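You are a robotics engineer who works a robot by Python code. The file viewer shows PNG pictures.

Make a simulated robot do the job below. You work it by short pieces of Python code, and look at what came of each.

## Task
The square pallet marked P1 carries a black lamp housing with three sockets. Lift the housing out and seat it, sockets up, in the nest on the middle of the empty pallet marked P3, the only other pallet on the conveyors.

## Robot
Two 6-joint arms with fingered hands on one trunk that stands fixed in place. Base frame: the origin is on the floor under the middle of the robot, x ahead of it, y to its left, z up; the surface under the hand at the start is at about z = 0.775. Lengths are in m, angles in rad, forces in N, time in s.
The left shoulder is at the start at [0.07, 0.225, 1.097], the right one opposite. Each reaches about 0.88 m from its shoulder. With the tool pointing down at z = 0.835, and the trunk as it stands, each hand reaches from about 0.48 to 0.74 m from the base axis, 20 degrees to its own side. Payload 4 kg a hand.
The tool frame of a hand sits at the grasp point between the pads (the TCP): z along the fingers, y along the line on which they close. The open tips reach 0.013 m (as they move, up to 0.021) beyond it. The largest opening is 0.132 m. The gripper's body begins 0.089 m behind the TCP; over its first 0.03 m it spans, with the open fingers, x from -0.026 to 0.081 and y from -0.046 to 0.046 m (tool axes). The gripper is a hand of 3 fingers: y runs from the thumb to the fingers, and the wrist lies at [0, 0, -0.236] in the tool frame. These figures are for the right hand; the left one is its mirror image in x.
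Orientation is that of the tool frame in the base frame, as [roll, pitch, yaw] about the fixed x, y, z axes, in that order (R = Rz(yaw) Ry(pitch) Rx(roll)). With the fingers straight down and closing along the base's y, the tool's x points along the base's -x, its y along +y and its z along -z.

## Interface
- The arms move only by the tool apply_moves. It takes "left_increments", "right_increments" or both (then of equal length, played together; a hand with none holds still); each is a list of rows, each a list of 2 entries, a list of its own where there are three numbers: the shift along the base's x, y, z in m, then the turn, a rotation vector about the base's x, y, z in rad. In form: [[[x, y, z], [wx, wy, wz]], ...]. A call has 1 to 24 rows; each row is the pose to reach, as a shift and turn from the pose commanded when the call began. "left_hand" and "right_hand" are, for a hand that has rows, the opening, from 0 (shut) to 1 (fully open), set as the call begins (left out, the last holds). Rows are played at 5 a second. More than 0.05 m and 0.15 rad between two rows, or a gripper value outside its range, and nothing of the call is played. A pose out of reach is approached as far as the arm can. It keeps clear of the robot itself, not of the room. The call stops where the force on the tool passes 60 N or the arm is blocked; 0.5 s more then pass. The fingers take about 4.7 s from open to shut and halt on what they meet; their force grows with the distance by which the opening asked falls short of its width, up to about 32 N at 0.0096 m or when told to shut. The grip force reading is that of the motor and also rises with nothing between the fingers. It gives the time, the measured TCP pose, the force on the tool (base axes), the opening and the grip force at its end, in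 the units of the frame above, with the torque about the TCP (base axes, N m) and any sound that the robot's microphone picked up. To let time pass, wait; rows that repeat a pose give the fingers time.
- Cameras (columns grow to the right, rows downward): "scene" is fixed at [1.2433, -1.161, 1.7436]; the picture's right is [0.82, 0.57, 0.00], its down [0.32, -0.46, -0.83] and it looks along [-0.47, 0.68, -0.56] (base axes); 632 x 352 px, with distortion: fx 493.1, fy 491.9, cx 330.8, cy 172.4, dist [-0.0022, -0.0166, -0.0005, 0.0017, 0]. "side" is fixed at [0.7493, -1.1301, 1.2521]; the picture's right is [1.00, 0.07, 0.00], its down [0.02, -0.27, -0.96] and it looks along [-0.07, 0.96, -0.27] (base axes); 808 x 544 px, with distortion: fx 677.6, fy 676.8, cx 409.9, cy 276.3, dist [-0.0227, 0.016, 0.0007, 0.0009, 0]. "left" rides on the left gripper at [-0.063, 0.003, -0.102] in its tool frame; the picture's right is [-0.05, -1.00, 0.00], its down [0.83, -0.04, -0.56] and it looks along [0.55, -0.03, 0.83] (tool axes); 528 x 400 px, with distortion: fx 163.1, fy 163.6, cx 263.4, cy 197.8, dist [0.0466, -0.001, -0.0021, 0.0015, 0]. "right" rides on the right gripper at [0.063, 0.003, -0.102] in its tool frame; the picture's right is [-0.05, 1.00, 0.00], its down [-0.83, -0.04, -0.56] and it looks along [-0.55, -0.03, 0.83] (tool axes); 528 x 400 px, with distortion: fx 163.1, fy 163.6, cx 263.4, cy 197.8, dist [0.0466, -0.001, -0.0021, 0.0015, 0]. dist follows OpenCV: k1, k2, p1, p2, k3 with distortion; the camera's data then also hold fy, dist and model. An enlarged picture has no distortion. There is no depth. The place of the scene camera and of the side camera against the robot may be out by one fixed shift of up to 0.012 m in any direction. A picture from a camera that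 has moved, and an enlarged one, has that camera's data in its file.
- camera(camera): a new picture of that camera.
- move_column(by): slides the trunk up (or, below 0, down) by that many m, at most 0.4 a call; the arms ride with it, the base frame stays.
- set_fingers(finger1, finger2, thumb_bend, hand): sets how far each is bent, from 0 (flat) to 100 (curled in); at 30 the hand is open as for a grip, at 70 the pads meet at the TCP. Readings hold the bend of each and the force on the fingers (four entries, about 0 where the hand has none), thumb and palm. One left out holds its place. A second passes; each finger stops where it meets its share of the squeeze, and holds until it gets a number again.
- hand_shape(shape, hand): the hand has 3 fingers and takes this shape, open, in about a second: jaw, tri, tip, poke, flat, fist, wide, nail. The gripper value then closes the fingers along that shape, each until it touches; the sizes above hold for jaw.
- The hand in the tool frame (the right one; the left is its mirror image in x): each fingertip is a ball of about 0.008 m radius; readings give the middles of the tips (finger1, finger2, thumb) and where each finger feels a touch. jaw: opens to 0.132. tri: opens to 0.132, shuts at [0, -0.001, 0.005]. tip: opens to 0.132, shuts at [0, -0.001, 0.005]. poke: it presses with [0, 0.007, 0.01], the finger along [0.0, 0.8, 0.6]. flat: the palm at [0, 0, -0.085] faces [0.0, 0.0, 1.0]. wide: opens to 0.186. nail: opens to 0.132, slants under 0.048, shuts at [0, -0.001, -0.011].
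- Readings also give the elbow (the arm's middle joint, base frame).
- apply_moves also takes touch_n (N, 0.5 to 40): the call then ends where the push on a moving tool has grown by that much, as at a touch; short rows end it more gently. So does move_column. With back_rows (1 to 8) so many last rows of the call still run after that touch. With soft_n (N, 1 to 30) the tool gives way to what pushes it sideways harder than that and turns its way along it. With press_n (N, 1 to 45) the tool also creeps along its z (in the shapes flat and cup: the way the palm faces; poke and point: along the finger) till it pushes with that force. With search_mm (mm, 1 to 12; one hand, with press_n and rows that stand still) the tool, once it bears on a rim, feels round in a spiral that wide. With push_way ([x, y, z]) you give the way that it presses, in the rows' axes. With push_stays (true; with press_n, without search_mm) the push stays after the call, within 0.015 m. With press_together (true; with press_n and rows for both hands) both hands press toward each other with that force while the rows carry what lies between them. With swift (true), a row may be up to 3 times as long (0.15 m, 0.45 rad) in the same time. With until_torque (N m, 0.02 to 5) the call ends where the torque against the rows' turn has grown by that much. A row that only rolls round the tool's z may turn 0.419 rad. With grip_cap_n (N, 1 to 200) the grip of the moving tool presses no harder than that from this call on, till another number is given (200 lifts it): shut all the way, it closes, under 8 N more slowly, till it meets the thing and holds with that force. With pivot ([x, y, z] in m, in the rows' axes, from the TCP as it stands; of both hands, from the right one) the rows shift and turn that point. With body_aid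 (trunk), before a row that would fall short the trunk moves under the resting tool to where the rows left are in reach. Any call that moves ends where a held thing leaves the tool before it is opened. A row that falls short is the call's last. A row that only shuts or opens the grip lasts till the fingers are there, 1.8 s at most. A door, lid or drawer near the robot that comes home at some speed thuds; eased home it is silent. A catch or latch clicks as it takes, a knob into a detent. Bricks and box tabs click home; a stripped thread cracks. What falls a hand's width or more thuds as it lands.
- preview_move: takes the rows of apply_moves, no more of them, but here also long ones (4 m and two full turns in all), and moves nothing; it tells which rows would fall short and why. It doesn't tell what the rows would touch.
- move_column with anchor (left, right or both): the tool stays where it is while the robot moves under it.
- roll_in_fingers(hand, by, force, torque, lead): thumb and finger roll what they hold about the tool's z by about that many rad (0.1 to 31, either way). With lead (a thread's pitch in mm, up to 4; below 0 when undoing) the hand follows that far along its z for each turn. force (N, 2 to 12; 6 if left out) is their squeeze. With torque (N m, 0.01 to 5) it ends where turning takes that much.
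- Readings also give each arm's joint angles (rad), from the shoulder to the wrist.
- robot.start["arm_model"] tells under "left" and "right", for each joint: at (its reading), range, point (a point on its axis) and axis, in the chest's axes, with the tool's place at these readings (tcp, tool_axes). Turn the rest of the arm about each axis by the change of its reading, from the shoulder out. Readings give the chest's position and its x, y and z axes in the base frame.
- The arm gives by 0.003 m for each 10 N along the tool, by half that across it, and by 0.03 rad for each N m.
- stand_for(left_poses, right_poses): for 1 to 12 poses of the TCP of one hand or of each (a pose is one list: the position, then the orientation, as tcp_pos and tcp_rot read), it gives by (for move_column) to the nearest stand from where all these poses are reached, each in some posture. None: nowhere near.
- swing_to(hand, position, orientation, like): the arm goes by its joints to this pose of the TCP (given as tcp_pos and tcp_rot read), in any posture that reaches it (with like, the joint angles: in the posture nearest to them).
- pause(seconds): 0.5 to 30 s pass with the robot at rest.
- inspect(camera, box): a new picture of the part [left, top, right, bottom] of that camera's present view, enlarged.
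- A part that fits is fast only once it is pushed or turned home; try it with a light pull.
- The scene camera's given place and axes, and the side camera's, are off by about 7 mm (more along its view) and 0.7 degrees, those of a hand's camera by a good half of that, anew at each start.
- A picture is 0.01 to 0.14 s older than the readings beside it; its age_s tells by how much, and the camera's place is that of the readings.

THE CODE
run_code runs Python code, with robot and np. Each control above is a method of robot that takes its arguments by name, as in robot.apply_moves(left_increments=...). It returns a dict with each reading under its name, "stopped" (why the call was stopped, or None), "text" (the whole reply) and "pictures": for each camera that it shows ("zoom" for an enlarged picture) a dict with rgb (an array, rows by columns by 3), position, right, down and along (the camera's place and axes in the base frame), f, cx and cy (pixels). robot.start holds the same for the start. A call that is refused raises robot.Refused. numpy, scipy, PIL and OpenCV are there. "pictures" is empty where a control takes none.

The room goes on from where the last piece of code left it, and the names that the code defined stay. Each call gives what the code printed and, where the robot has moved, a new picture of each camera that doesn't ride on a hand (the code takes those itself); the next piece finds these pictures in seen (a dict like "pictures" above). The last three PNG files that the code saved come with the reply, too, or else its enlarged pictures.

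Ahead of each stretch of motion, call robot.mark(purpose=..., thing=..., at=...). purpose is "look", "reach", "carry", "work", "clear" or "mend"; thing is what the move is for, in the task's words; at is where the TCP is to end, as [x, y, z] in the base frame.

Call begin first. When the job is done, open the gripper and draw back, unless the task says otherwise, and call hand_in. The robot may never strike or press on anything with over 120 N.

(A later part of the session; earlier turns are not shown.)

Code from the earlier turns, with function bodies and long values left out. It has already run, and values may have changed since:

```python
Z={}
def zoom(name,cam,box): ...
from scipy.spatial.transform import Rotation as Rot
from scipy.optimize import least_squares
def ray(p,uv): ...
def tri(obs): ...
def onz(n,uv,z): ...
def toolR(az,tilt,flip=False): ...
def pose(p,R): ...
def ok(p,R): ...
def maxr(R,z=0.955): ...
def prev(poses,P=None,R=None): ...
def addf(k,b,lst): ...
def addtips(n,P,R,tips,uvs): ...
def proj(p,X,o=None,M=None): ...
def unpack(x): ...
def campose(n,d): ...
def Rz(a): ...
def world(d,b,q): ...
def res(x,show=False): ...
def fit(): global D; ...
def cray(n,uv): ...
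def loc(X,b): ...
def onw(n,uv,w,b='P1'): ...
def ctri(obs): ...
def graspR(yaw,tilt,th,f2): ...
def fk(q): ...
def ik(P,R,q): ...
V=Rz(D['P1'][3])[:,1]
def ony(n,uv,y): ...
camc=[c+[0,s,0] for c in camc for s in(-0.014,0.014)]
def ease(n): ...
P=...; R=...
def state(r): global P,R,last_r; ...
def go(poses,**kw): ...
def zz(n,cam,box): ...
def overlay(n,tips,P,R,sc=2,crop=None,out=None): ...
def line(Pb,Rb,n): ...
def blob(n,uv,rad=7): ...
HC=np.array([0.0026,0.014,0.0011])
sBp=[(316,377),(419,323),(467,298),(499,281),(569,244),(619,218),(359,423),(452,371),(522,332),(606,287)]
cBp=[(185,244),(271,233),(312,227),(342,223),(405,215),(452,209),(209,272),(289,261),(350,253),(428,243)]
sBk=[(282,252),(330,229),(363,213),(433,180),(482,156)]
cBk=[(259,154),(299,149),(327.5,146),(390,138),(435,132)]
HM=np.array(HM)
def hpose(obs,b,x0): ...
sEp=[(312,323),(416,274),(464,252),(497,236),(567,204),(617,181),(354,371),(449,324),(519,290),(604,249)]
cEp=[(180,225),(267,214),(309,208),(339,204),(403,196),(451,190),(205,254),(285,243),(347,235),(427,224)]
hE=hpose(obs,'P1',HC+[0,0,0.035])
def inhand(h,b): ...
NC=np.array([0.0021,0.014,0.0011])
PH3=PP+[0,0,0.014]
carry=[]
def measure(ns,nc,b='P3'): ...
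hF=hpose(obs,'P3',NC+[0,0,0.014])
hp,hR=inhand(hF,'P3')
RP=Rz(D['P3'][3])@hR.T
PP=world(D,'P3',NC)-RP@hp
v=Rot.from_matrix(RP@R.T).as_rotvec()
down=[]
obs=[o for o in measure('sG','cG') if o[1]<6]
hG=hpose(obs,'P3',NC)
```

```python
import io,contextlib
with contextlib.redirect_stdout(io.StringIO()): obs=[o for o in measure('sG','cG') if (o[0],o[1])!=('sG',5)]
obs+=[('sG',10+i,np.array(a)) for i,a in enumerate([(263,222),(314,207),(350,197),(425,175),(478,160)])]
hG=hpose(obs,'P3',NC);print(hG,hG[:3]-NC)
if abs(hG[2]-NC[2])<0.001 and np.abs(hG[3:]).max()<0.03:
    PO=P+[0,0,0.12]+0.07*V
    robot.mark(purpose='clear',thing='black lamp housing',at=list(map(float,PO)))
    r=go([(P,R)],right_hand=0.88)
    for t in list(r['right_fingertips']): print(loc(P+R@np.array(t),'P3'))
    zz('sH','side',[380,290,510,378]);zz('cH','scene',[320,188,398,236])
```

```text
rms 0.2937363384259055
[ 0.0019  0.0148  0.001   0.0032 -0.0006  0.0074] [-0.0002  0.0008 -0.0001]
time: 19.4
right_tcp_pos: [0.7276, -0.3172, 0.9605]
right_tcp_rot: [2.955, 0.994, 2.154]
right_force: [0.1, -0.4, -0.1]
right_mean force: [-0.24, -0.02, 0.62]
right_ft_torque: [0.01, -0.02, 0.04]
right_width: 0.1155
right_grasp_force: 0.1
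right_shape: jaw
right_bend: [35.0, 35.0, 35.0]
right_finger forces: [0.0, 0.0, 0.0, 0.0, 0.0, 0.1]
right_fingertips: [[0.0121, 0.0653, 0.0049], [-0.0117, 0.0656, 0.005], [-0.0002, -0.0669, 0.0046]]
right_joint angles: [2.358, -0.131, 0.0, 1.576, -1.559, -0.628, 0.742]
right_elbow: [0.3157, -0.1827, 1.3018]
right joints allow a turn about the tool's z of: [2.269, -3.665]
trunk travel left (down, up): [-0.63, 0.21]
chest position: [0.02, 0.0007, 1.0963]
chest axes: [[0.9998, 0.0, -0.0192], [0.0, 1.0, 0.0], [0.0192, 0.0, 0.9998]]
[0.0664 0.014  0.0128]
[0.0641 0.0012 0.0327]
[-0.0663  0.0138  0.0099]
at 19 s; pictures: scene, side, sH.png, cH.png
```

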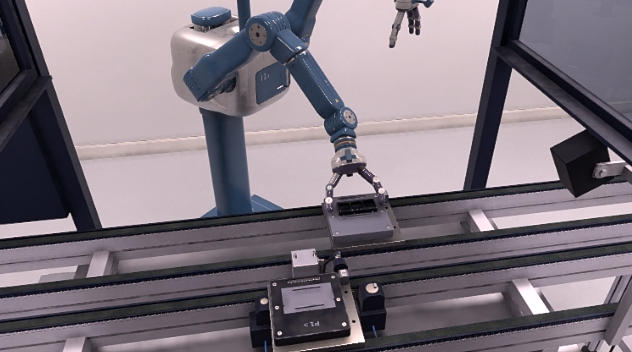

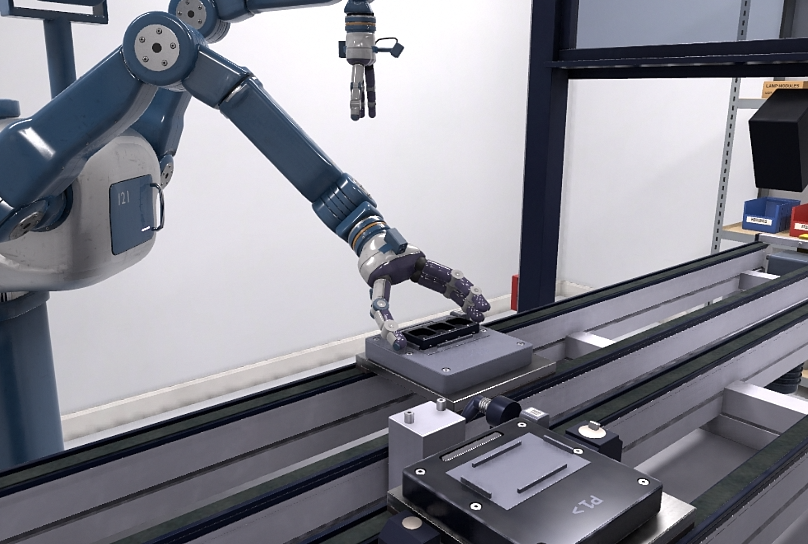

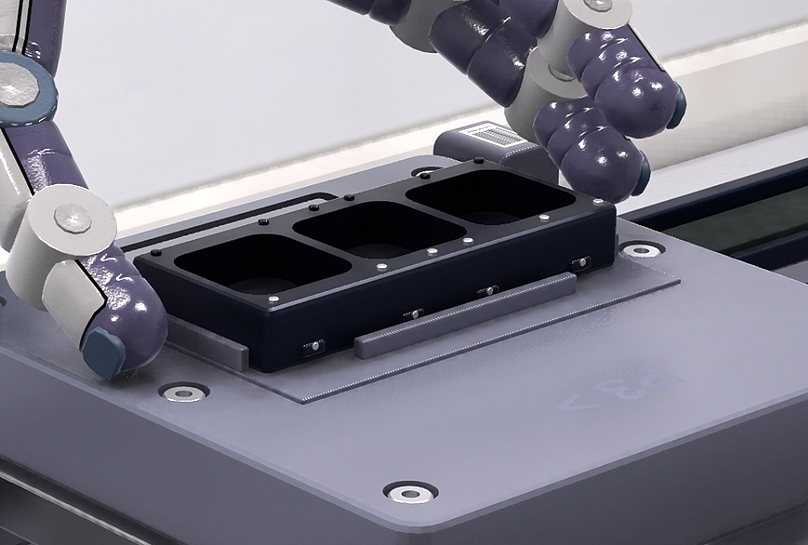

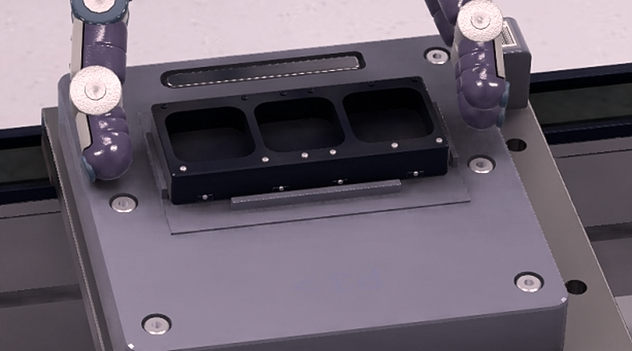

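```python
PO=P+np.array([-0.06,0.02,0.15])
out=[]
for s in ease(9):
    p=P+(PO-P)*s**1.6;p[2]=P[2]+0.15*s;out.append((p,R))
t=prev(out,P,R)['text'];print(t)
if t.startswith('every'):
    robot.mark(purpose='clear',thing='black lamp housing',at=list(map(float,PO)))
    r=go(out,right_hand=1.0)
    zz('sI','side',[380,290,510,378]);zz('cI','scene',[320,188,398,236]);zz('sI1','side',[395,395,675,544])
    o2=[(n[0]+'I',i,blob(n[0]+'I',uv,6) if i<10 else uv) for n,i,uv in obs]
    hI=hpose(o2,'P3',NC);print(hI,hI[:3]-NC)
```

```text
every row is in reach
right fingertips at the last pose, as now bent (base frame): [[0.715, -0.25, 1.104], [0.722, -0.261, 1.125], [0.62, -0.344, 1.102]]
time: 21.7
right_tcp_pos: [0.6668, -0.2982, 1.111]
right_tcp_rot: [2.954, 0.992, 2.153]
right_force: [0.4, -0.1, -0.1]
right_ft_torque: [0.03, 0.05, 0.0]
right_width: 0.131
right_grasp_force: 0.1
right_shape: jaw
right_bend: [30.0, 30.0, 31.0]
right_finger forces: [0.0, 0.1, 0.0, 0.0, 0.0, 0.1]
right_fingertips: [[0.0121, 0.0736, 0.0055], [-0.012, 0.0738, 0.0049], [0.0002, -0.075, 0.0037]]
right_joint angles: [2.777, -0.22, 0.0, 1.735, -1.103, -0.611, 0.284]
right_elbow: [0.2119, -0.1561, 1.3821]
right joints allow a turn about the tool's z of: [2.618, -3.142]
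trunk travel left (down, up): [-0.63, 0.21]
chest position: [0.02, 0.0006, 1.0963]
chest axes: [[0.9998, 0.0, -0.0192], [0.0, 1.0, 0.0001], [0.0192, -0.0001, 0.9998]]
rms 0.3029024451549146
[0.0019 0.0149 0.001  0.0019 0.0003 0.005 ] [-0.0002  0.0009 -0.0001]
at 22 s; pictures: scene, side, sI.png, cI.png, sI1.png
```

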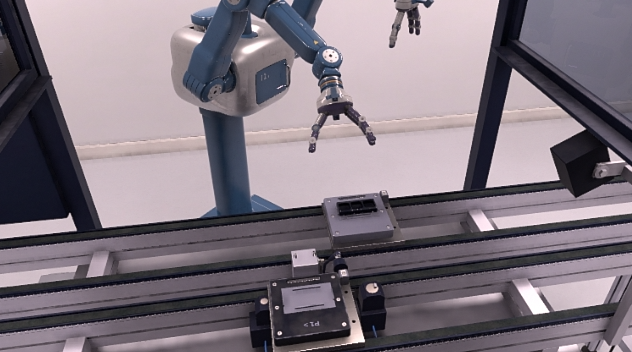

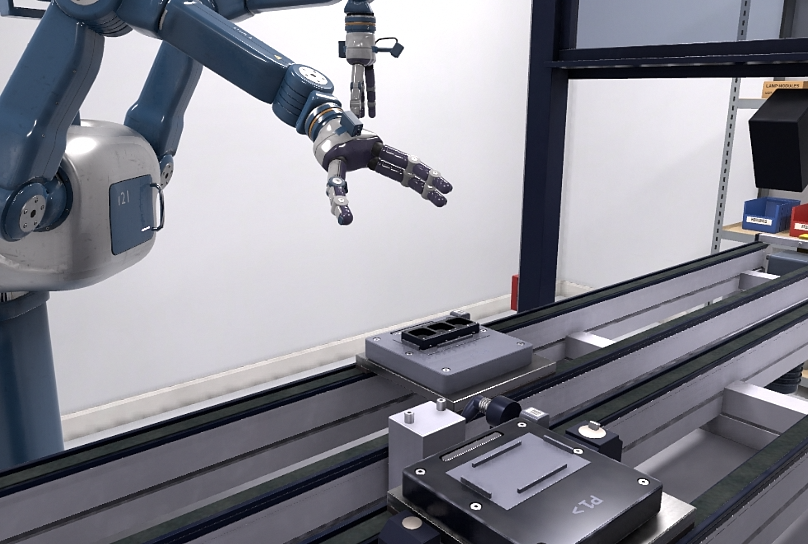

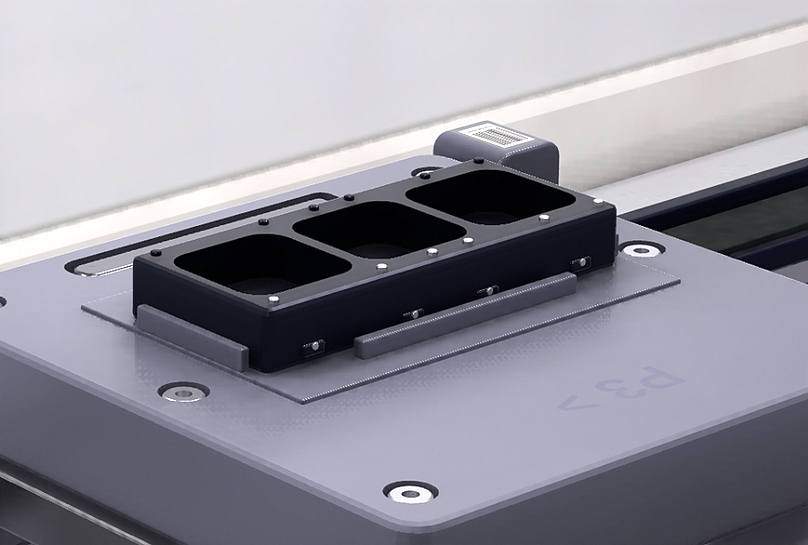

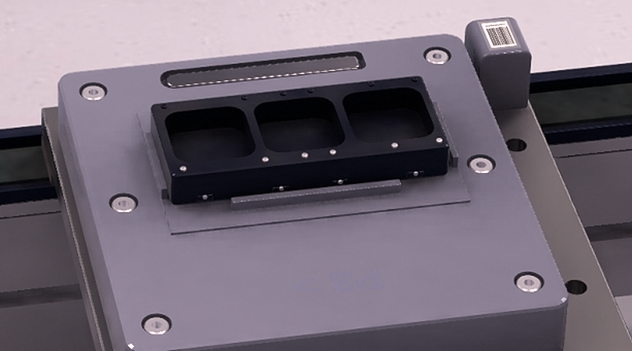

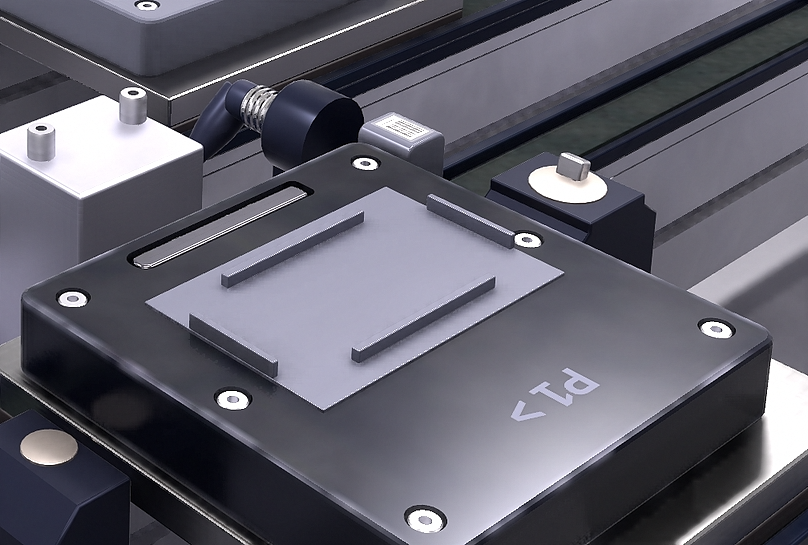

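Request:
hand_in()

```text
Handed in.
```

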